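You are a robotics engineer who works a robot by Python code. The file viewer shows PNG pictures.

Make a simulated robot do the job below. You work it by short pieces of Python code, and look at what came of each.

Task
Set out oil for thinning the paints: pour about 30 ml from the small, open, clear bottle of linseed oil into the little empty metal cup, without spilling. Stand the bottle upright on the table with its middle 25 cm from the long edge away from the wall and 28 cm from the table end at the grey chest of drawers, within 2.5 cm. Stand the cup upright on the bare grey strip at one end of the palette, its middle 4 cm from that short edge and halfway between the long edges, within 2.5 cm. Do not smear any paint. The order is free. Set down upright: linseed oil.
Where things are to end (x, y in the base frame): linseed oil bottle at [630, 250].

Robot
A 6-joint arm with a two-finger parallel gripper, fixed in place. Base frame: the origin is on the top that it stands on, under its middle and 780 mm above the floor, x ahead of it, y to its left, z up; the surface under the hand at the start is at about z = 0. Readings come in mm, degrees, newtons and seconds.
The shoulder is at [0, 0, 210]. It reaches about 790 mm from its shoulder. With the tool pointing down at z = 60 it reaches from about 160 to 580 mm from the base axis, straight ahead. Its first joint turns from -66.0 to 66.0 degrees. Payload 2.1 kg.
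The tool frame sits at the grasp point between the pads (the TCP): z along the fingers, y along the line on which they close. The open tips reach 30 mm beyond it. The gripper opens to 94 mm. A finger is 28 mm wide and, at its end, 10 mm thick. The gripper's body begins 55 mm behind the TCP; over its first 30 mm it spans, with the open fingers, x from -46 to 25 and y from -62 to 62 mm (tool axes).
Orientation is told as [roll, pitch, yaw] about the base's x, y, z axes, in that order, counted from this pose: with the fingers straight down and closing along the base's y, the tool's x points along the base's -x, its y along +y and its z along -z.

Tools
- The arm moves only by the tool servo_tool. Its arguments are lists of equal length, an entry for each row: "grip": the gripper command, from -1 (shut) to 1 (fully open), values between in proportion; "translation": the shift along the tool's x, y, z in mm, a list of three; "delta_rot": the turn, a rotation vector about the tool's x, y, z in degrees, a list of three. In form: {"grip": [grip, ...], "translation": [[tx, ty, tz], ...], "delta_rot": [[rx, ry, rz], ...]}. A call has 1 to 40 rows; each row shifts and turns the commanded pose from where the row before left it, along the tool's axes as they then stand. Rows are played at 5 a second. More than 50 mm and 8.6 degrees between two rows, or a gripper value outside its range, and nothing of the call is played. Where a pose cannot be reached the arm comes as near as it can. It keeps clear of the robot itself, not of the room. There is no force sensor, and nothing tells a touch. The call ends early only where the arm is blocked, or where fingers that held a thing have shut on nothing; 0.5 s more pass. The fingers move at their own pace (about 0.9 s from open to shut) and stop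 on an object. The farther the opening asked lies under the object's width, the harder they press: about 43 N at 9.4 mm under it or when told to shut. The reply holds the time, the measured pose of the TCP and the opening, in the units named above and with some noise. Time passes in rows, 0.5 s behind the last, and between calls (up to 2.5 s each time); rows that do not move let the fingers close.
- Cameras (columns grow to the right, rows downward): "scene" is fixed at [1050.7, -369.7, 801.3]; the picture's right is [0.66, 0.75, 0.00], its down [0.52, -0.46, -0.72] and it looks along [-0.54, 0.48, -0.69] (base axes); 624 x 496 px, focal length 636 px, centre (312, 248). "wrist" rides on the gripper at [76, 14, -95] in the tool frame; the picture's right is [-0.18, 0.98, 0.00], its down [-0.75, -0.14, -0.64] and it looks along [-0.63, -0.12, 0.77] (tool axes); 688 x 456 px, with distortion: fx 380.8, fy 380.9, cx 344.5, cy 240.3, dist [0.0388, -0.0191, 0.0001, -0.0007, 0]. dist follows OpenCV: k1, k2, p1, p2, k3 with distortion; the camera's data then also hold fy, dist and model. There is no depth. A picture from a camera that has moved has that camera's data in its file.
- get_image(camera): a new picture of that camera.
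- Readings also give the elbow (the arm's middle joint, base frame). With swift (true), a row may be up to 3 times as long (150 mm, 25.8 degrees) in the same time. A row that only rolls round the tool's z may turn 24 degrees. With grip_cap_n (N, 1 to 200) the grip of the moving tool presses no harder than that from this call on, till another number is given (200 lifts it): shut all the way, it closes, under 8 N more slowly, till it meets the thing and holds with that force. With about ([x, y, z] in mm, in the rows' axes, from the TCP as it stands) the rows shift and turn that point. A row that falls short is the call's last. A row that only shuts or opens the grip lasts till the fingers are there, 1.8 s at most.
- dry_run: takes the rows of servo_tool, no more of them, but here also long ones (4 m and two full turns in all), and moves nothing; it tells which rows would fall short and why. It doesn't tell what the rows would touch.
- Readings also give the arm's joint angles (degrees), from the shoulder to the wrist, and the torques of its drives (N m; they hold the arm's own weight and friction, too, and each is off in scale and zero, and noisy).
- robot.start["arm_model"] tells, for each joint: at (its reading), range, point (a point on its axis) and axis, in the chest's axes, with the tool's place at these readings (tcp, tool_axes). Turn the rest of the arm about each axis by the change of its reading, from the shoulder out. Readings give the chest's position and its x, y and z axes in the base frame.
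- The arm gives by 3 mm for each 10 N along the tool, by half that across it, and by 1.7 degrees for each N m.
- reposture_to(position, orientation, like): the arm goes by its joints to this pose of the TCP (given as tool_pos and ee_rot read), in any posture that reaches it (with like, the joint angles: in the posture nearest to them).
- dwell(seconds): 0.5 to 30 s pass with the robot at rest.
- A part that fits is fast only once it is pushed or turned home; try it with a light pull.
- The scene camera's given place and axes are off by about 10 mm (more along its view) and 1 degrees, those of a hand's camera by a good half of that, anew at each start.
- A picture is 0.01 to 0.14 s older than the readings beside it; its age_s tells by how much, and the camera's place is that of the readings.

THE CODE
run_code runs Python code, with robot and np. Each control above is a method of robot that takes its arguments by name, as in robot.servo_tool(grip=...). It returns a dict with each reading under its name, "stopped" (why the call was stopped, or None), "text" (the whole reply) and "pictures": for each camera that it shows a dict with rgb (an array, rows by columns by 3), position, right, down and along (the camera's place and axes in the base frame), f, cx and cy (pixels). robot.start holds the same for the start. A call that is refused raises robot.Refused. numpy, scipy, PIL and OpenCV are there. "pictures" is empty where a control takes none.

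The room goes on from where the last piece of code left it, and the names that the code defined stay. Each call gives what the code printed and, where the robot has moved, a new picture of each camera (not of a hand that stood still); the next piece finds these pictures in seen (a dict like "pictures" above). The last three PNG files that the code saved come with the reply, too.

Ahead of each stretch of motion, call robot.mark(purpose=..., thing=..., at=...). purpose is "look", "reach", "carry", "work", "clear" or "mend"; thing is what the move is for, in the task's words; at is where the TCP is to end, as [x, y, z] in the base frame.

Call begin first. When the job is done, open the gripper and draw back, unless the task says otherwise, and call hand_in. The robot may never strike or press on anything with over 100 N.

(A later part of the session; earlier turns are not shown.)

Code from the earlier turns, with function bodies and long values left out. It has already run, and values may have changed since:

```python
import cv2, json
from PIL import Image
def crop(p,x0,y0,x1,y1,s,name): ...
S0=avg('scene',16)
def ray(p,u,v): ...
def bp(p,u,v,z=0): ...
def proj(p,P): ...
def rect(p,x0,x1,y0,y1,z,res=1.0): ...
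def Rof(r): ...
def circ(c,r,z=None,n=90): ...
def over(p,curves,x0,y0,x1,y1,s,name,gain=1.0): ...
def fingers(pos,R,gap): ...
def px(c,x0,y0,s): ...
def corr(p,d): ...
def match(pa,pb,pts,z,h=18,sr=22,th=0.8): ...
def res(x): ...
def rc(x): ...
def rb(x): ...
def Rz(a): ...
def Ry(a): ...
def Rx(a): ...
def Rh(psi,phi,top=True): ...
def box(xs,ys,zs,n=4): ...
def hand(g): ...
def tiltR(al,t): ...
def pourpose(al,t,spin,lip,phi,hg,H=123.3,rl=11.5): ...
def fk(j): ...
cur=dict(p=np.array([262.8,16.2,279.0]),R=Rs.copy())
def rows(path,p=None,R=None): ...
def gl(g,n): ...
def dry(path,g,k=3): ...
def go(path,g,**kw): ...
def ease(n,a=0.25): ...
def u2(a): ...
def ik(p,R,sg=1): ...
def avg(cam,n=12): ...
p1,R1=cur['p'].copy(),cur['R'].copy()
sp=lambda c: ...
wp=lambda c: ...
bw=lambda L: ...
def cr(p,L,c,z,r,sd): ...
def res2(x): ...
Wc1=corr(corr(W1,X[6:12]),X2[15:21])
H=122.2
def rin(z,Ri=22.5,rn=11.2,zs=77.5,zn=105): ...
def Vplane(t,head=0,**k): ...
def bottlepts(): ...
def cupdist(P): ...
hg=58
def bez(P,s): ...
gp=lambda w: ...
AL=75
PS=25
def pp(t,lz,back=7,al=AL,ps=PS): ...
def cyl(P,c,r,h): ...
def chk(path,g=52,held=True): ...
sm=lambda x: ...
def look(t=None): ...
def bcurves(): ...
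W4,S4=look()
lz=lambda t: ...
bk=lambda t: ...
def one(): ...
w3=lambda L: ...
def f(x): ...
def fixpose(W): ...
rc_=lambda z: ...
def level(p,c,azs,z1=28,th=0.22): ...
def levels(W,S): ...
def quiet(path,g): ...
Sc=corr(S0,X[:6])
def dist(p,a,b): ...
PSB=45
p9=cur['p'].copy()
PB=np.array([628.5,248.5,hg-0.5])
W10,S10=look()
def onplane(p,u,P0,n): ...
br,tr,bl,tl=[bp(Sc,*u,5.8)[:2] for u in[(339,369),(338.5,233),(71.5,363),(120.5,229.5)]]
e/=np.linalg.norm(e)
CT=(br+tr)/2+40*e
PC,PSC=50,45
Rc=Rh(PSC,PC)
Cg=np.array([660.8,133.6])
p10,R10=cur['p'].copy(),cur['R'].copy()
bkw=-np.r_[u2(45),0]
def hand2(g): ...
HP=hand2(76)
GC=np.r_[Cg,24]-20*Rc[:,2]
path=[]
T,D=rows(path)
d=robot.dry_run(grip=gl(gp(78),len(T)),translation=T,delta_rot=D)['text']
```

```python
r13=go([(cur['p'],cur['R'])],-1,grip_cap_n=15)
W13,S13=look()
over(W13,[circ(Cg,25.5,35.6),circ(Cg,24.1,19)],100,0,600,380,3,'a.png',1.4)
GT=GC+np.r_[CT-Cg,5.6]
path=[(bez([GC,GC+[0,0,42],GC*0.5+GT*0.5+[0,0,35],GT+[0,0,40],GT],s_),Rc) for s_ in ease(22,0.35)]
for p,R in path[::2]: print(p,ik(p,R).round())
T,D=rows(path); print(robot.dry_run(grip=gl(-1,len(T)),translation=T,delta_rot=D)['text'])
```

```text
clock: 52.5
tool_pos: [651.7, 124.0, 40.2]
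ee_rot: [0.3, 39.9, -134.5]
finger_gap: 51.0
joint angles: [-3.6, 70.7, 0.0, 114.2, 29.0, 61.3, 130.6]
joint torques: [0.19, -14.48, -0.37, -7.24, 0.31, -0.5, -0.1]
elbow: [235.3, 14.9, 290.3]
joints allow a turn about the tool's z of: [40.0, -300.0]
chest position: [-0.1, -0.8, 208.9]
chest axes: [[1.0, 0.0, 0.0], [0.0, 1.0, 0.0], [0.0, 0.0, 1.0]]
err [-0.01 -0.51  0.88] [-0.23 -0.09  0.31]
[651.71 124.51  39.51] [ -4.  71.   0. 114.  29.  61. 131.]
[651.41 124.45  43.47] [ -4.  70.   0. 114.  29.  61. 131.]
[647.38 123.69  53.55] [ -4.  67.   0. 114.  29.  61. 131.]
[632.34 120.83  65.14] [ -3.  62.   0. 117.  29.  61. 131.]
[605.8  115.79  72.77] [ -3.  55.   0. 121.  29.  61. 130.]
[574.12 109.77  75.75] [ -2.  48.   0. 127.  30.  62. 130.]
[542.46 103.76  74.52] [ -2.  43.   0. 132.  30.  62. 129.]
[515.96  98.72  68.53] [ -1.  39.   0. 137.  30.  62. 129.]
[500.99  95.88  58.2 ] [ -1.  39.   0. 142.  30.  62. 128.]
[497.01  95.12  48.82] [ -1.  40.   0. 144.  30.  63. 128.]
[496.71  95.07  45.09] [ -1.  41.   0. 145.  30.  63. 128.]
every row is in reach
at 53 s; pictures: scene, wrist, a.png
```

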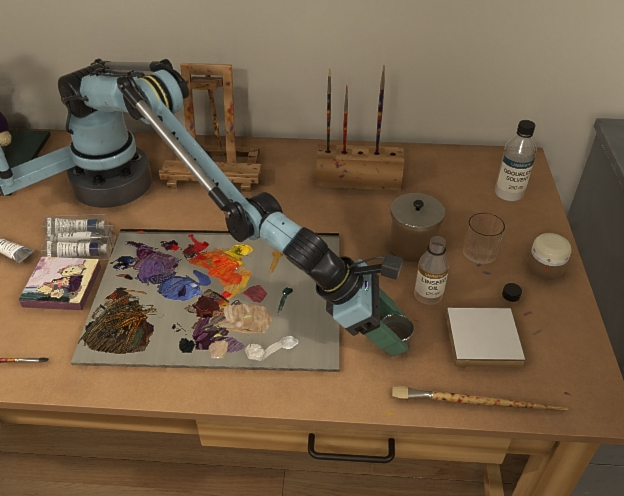

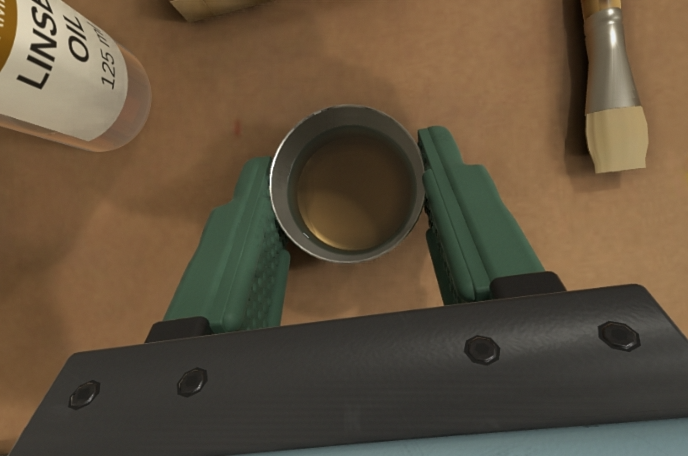

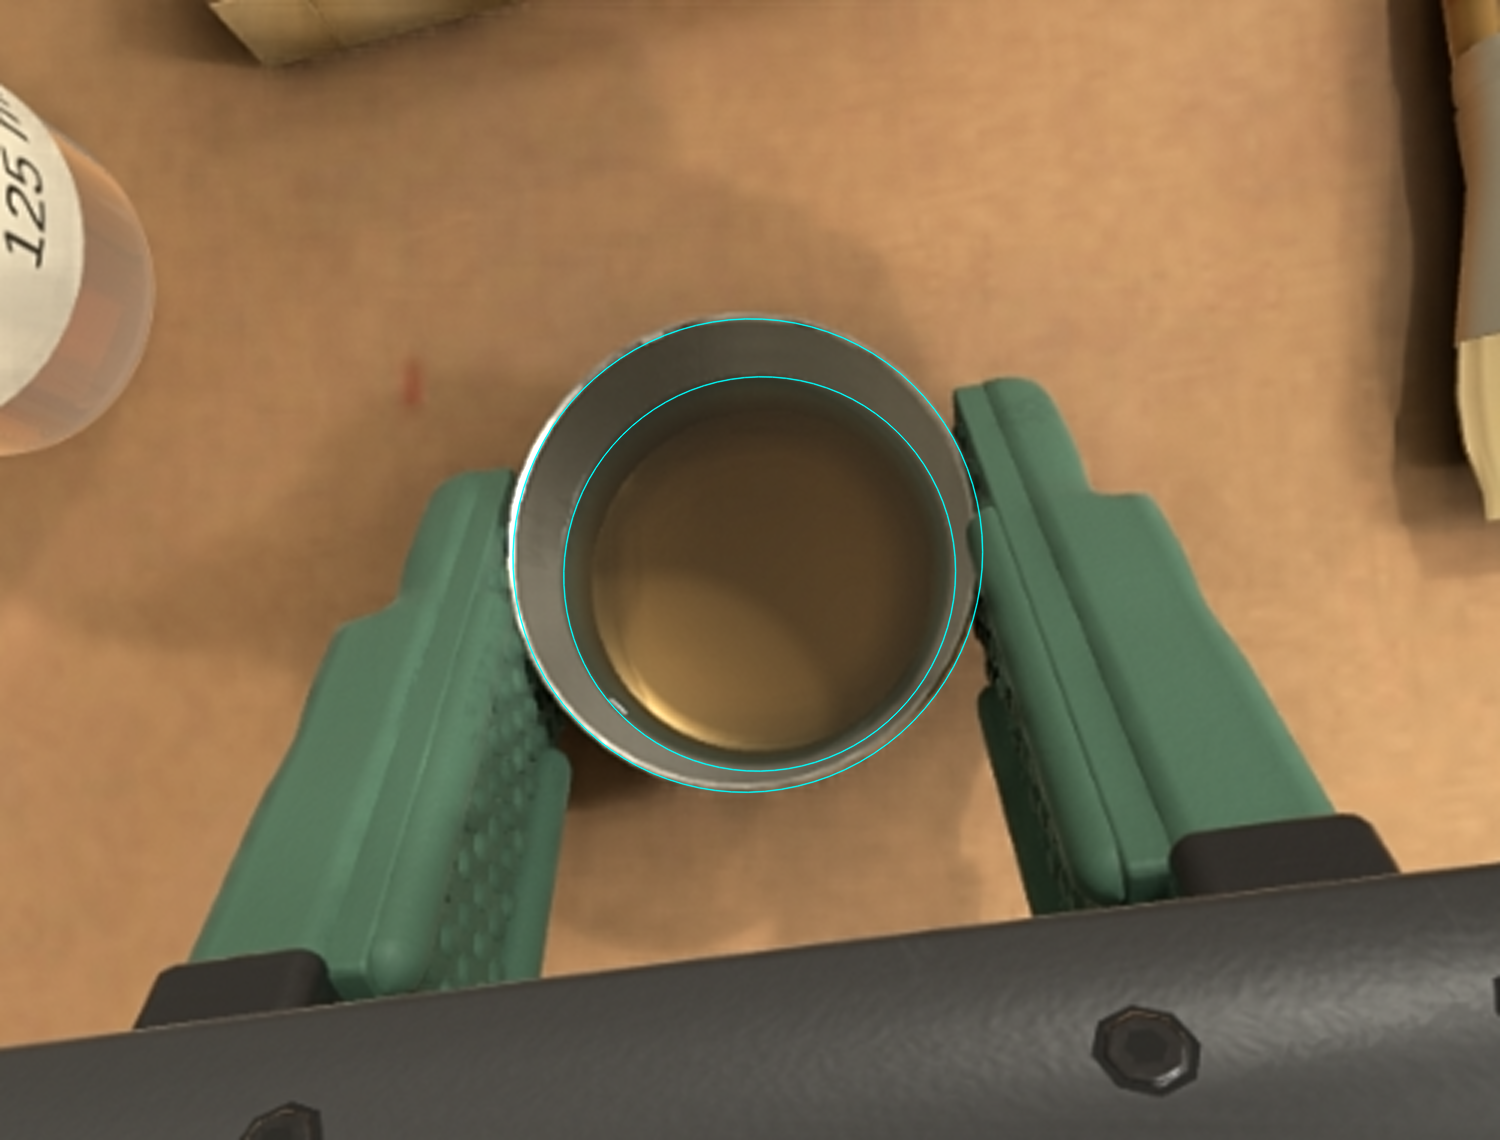

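```python
robot.mark(purpose='carry',thing='metal cup',at=GT.tolist())
r14=go(path,-1)
W14,S14=look()
over(W14,[circ(CT,25.5,41.5),circ(CT,24.1,24.9),np.linspace(np.r_[br,5.9],np.r_[tr,5.9],30)],0,0,688,380,2,'a.png',1.4)
over(S14,[circ(CT,25.5,41.5),circ(CT,22.9,6.4)],260,235,360,335,9,'b.png',1.4)
```

```text
clock: 57.0
tool_pos: [496.2, 95.5, 46.9]
ee_rot: [0.5, 40.0, -134.5]
finger_gap: 51.0
joint angles: [-0.8, 40.4, 0.0, 144.5, 30.3, 62.5, 127.8]
joint torques: [0.43, -9.74, -0.36, -4.64, 0.12, -0.18, -0.11]
elbow: [161.8, 3.1, 401.9]
joints allow a turn about the tool's z of: [40.0, -300.0]
chest position: [-0.1, -0.8, 208.9]
chest axes: [[1.0, 0.0, 0.0], [0.0, 1.0, 0.0], [0.0, 0.0, 1.0]]
err [-0.51  0.43  1.98] [-0.27 -0.27  0.18]
at 57 s; pictures: scene, wrist, a.png, b.png
```

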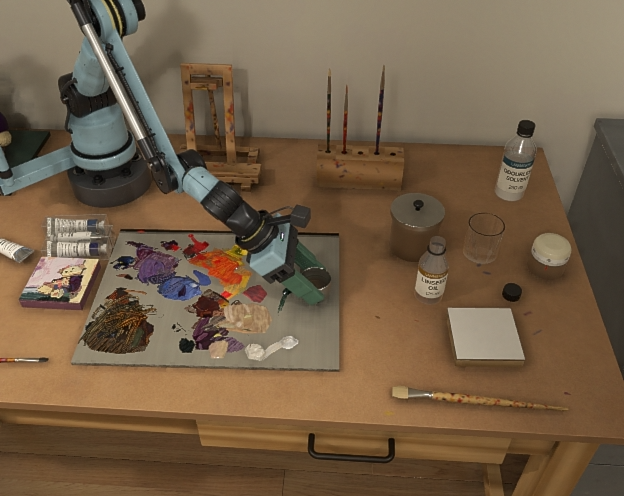

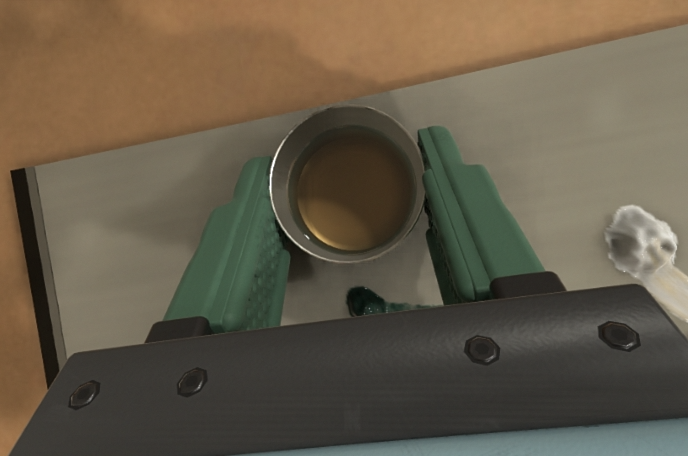

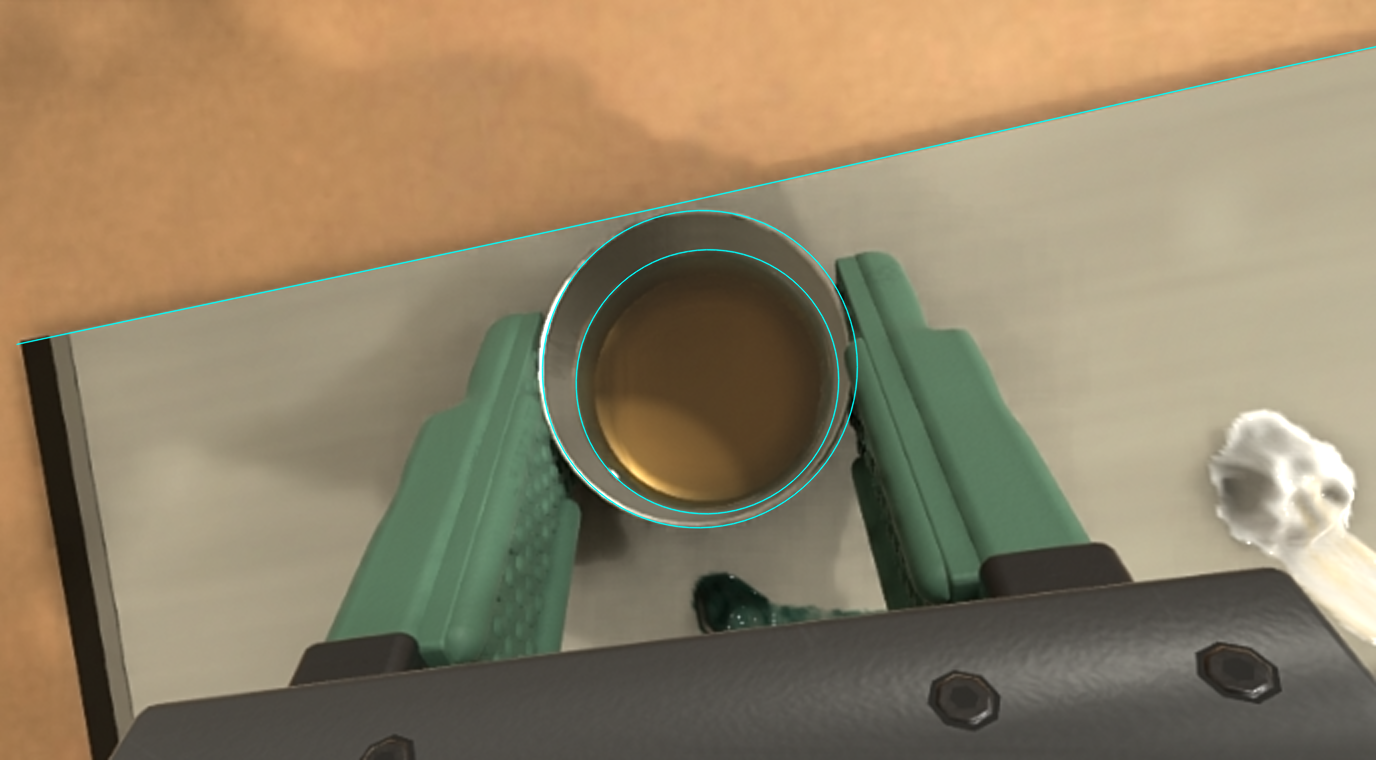

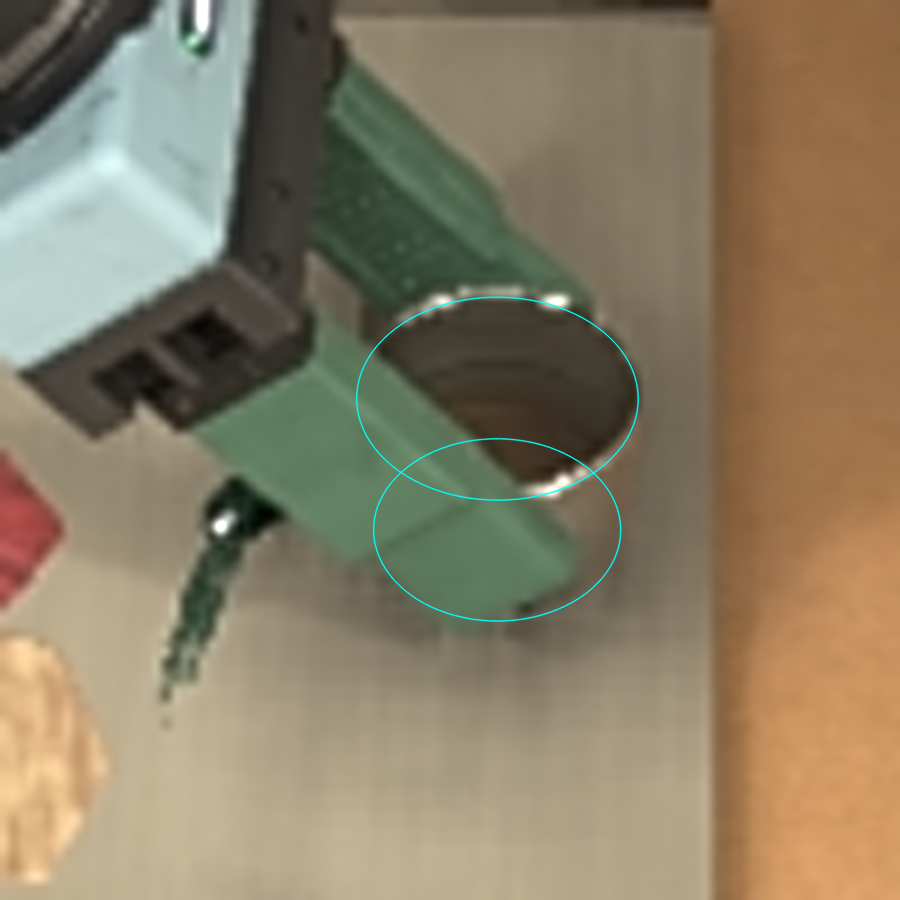

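```python
GT2=GT-[0,0,1.2]
robot.mark(purpose='carry',thing='metal cup',at=GT2.tolist())
r15=go([(GT2,Rc)],-1)
E=GT2-70*Rc[:,2]+[0,0,75]
robot.mark(purpose='clear',thing='metal cup',at=E.tolist())
r16=go([(GT2,Rc)],gp(80))
if r16['finger_gap']>72:
    r17=go([(bez([GT2,GT2-40*Rc[:,2]+[0,0,25],E],s_),Rc) for s_ in ease(10,0.35)],1)
W17,S17=look()
over(W17,[circ(CT,25.5,41.5),circ(CT,24.1,24.9)],0,0,688,380,2,'a.png',1.3)
over(S17,[circ(CT,25.5,41.5),circ([630,250],23.2,1.5),circ([630,250],12,H)],255,190,535,420,5,'b.png',1.4)
df=np.abs(S17['rgb']*S0['rgb'].mean()/S17['rgb'].mean()-S0['rgb']).max(2)
Image.fromarray(cv2.resize((df*5).clip(0,255).astype(np.uint8),None,fx=2,fy=2)).save('c.png')
```

```text
clock: 57.4
tool_pos: [496.1, 95.5, 46.8]
ee_rot: [0.5, 40.0, -134.4]
finger_gap: 51.0
joint angles: [-0.8, 40.4, 0.0, 144.5, 30.3, 62.5, 127.8]
joint torques: [0.55, -8.58, -0.33, -3.99, -0.15, 0.1, -0.13]
elbow: [161.8, 3.1, 401.9]
joints allow a turn about the tool's z of: [40.0, -300.0]
chest position: [-0.1, -0.8, 208.9]
chest axes: [[1.0, 0.0, 0.0001], [0.0, 1.0, 0.0], [-0.0001, 0.0, 1.0]]
err [-0.61  0.43  3.08] [-0.27 -0.27  0.28]
clock: 58.2
tool_pos: [495.8, 93.3, 42.5]
ee_rot: [-0.3, 40.1, -134.9]
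finger_gap: 80.2
joint angles: [-0.5, 41.1, 0.0, 145.1, 30.8, 62.9, 127.7]
joint torques: [-0.02, -10.57, -0.41, -5.66, 0.32, -0.4, -0.05]
elbow: [164.5, 2.0, 395.8]
joints allow a turn about the tool's z of: [40.0, -300.0]
chest position: [-0.1, -0.8, 208.9]
chest axes: [[1.0, 0.0, 0.0], [0.0, 1.0, 0.0], [0.0, 0.0, 1.0]]
err [-0.91 -1.77 -1.22] [0.23 0.09 0.29]
clock: 60.5
tool_pos: [464.2, 61.8, 171.6]
ee_rot: [-0.3, 40.0, -134.8]
finger_gap: 94.0
joint angles: [4.3, 14.7, 0.0, 121.2, 32.7, 65.5, 123.2]
joint torques: [0.26, -8.58, -0.32, -7.1, 0.48, -0.42, -0.11]
elbow: [63.0, -3.9, 452.7]
joints allow a turn about the tool's z of: [40.0, -290.0]
chest position: [-0.1, -0.8, 208.9]
chest axes: [[1.0, 0.0, 0.0], [0.0, 1.0, 0.0], [0.0, 0.0, 1.0]]
err [-0.69 -1.45 -0.74] [0.16 0.16 0.39]
at 60 s; pictures: scene, wrist, a.png, b.png, c.png
```

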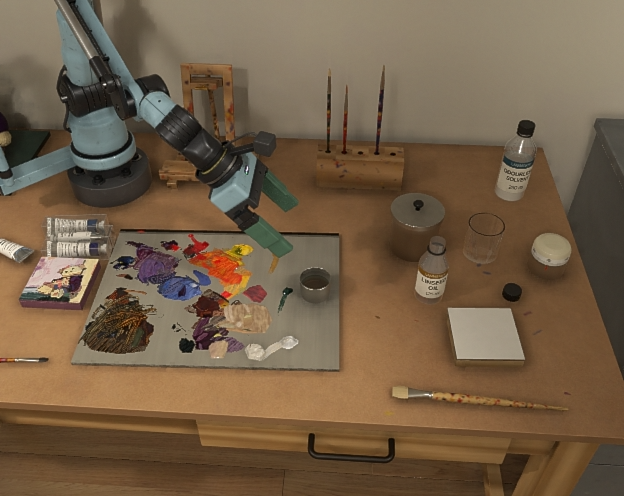

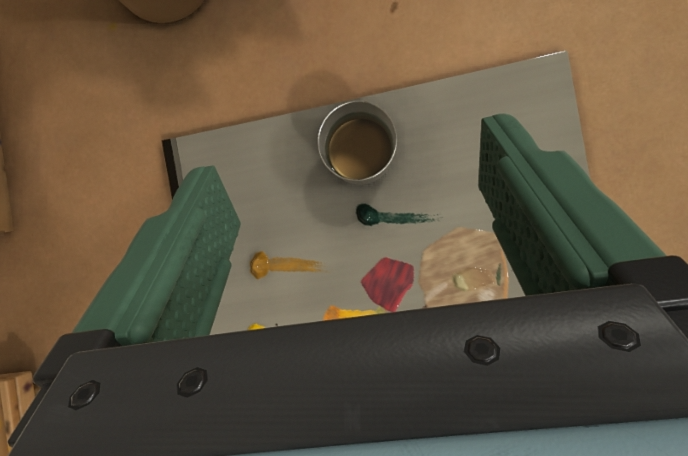

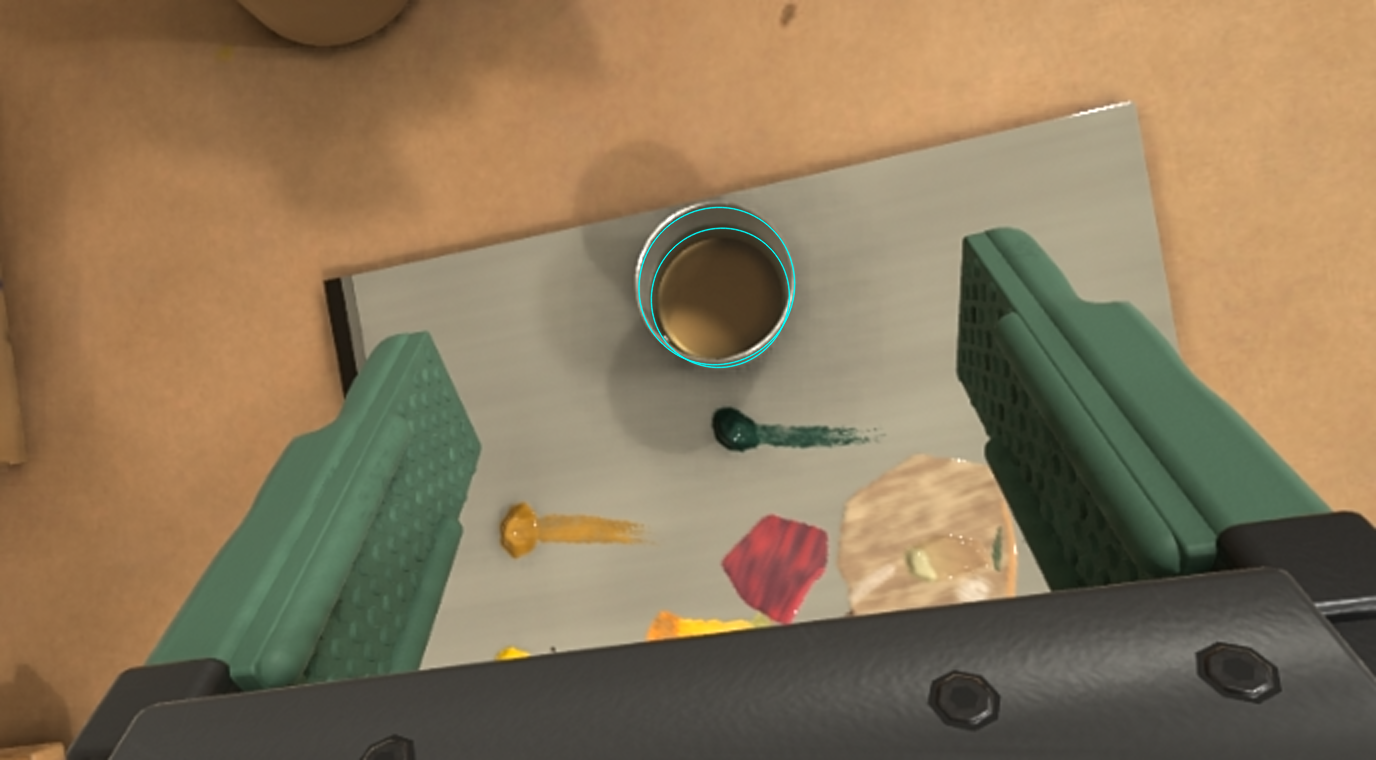

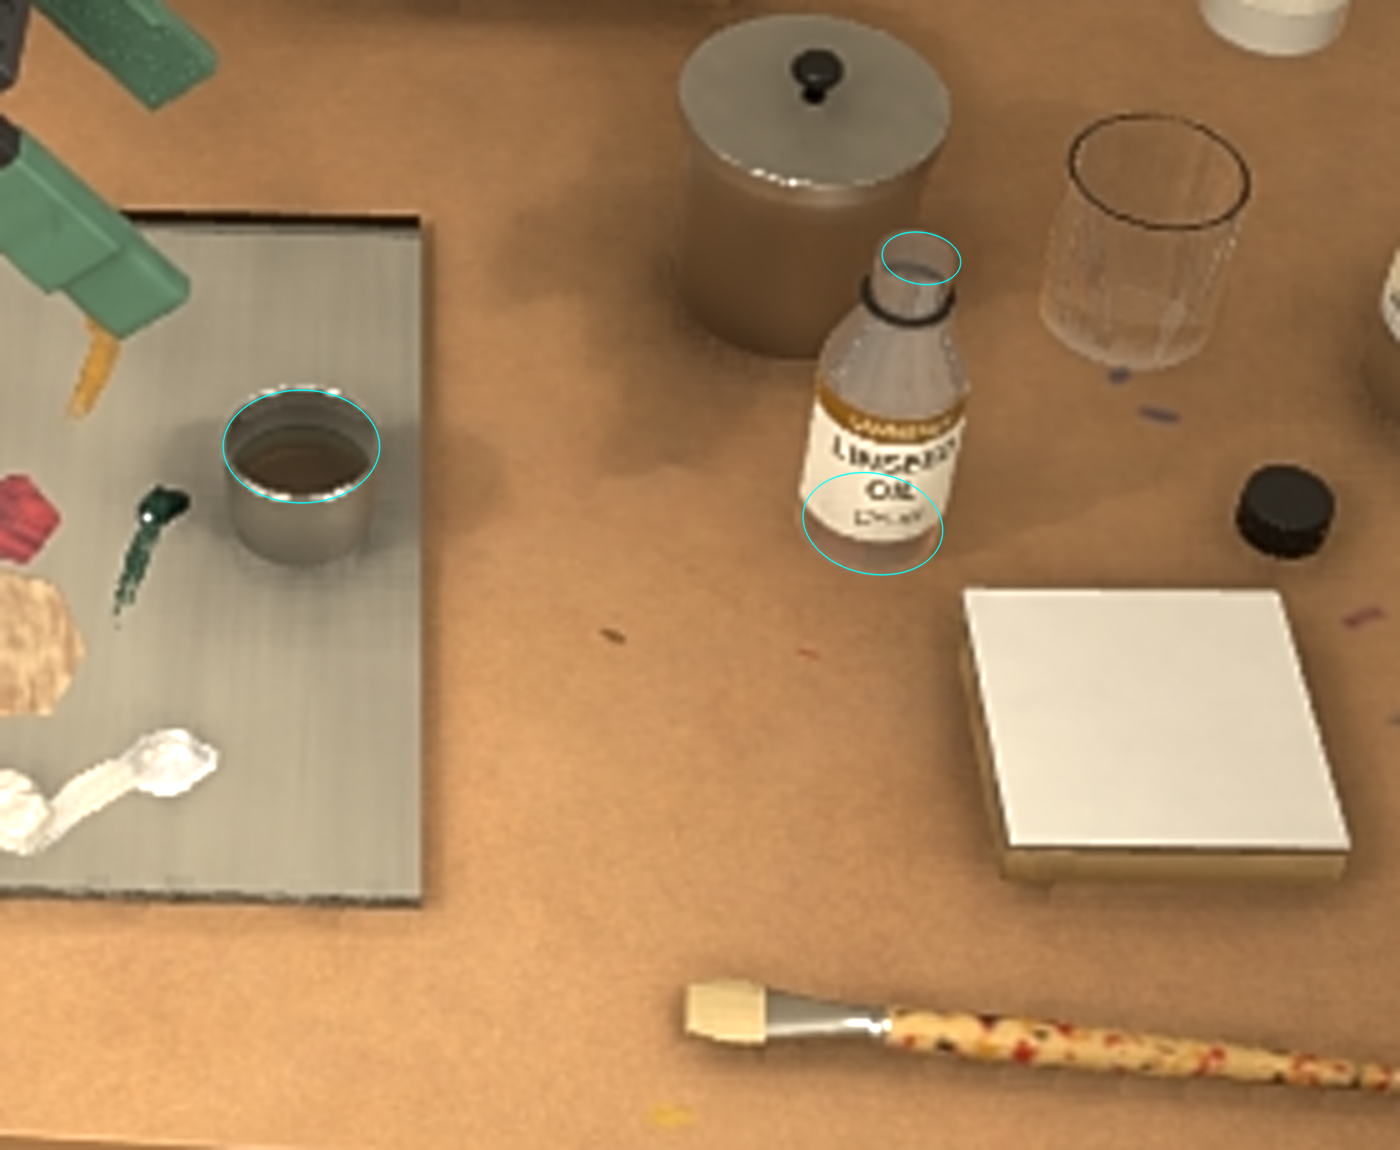

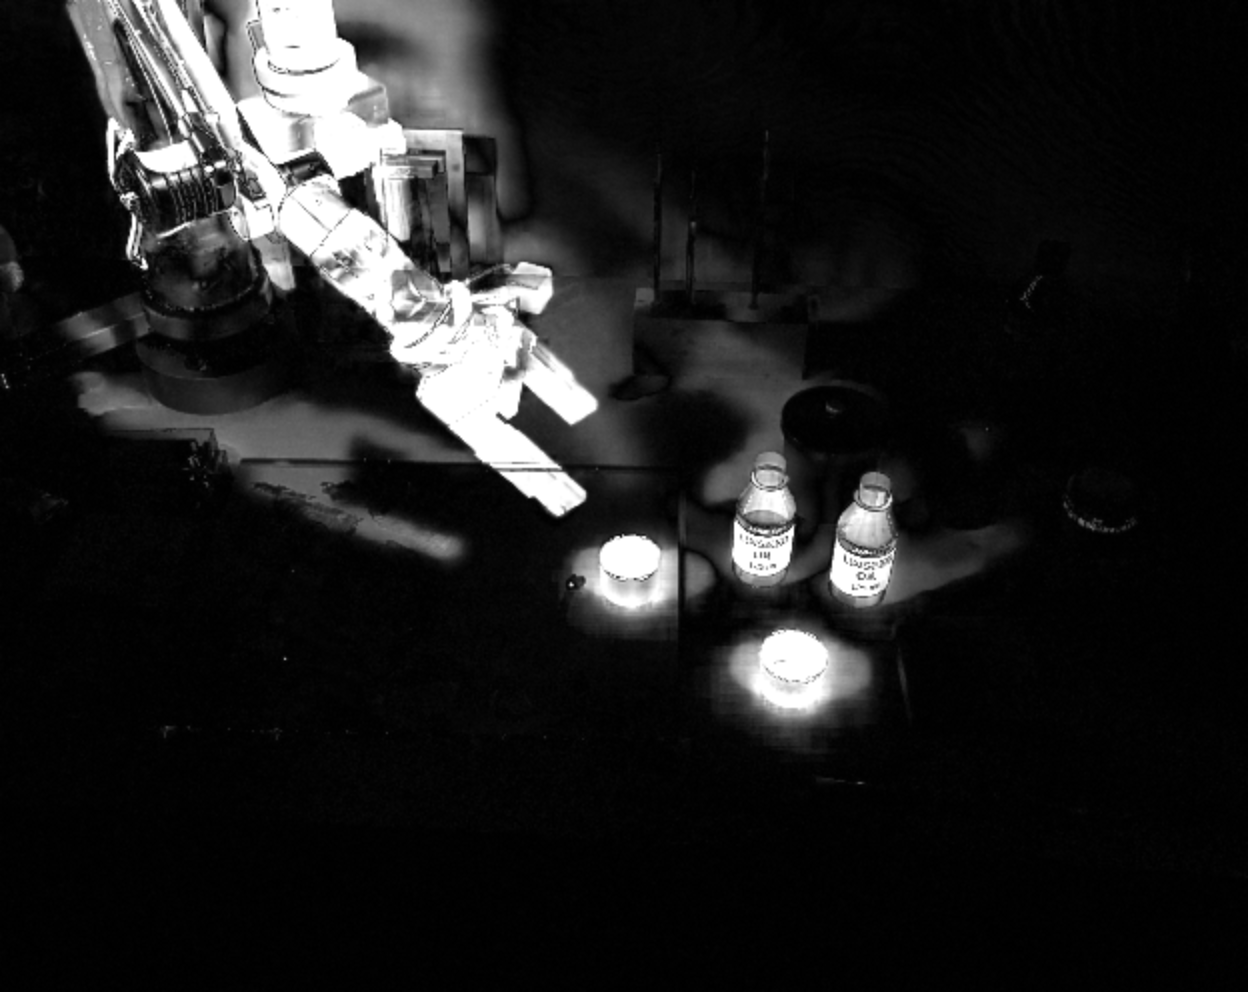

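Request:
hand_in()

```text
Handed in.
```

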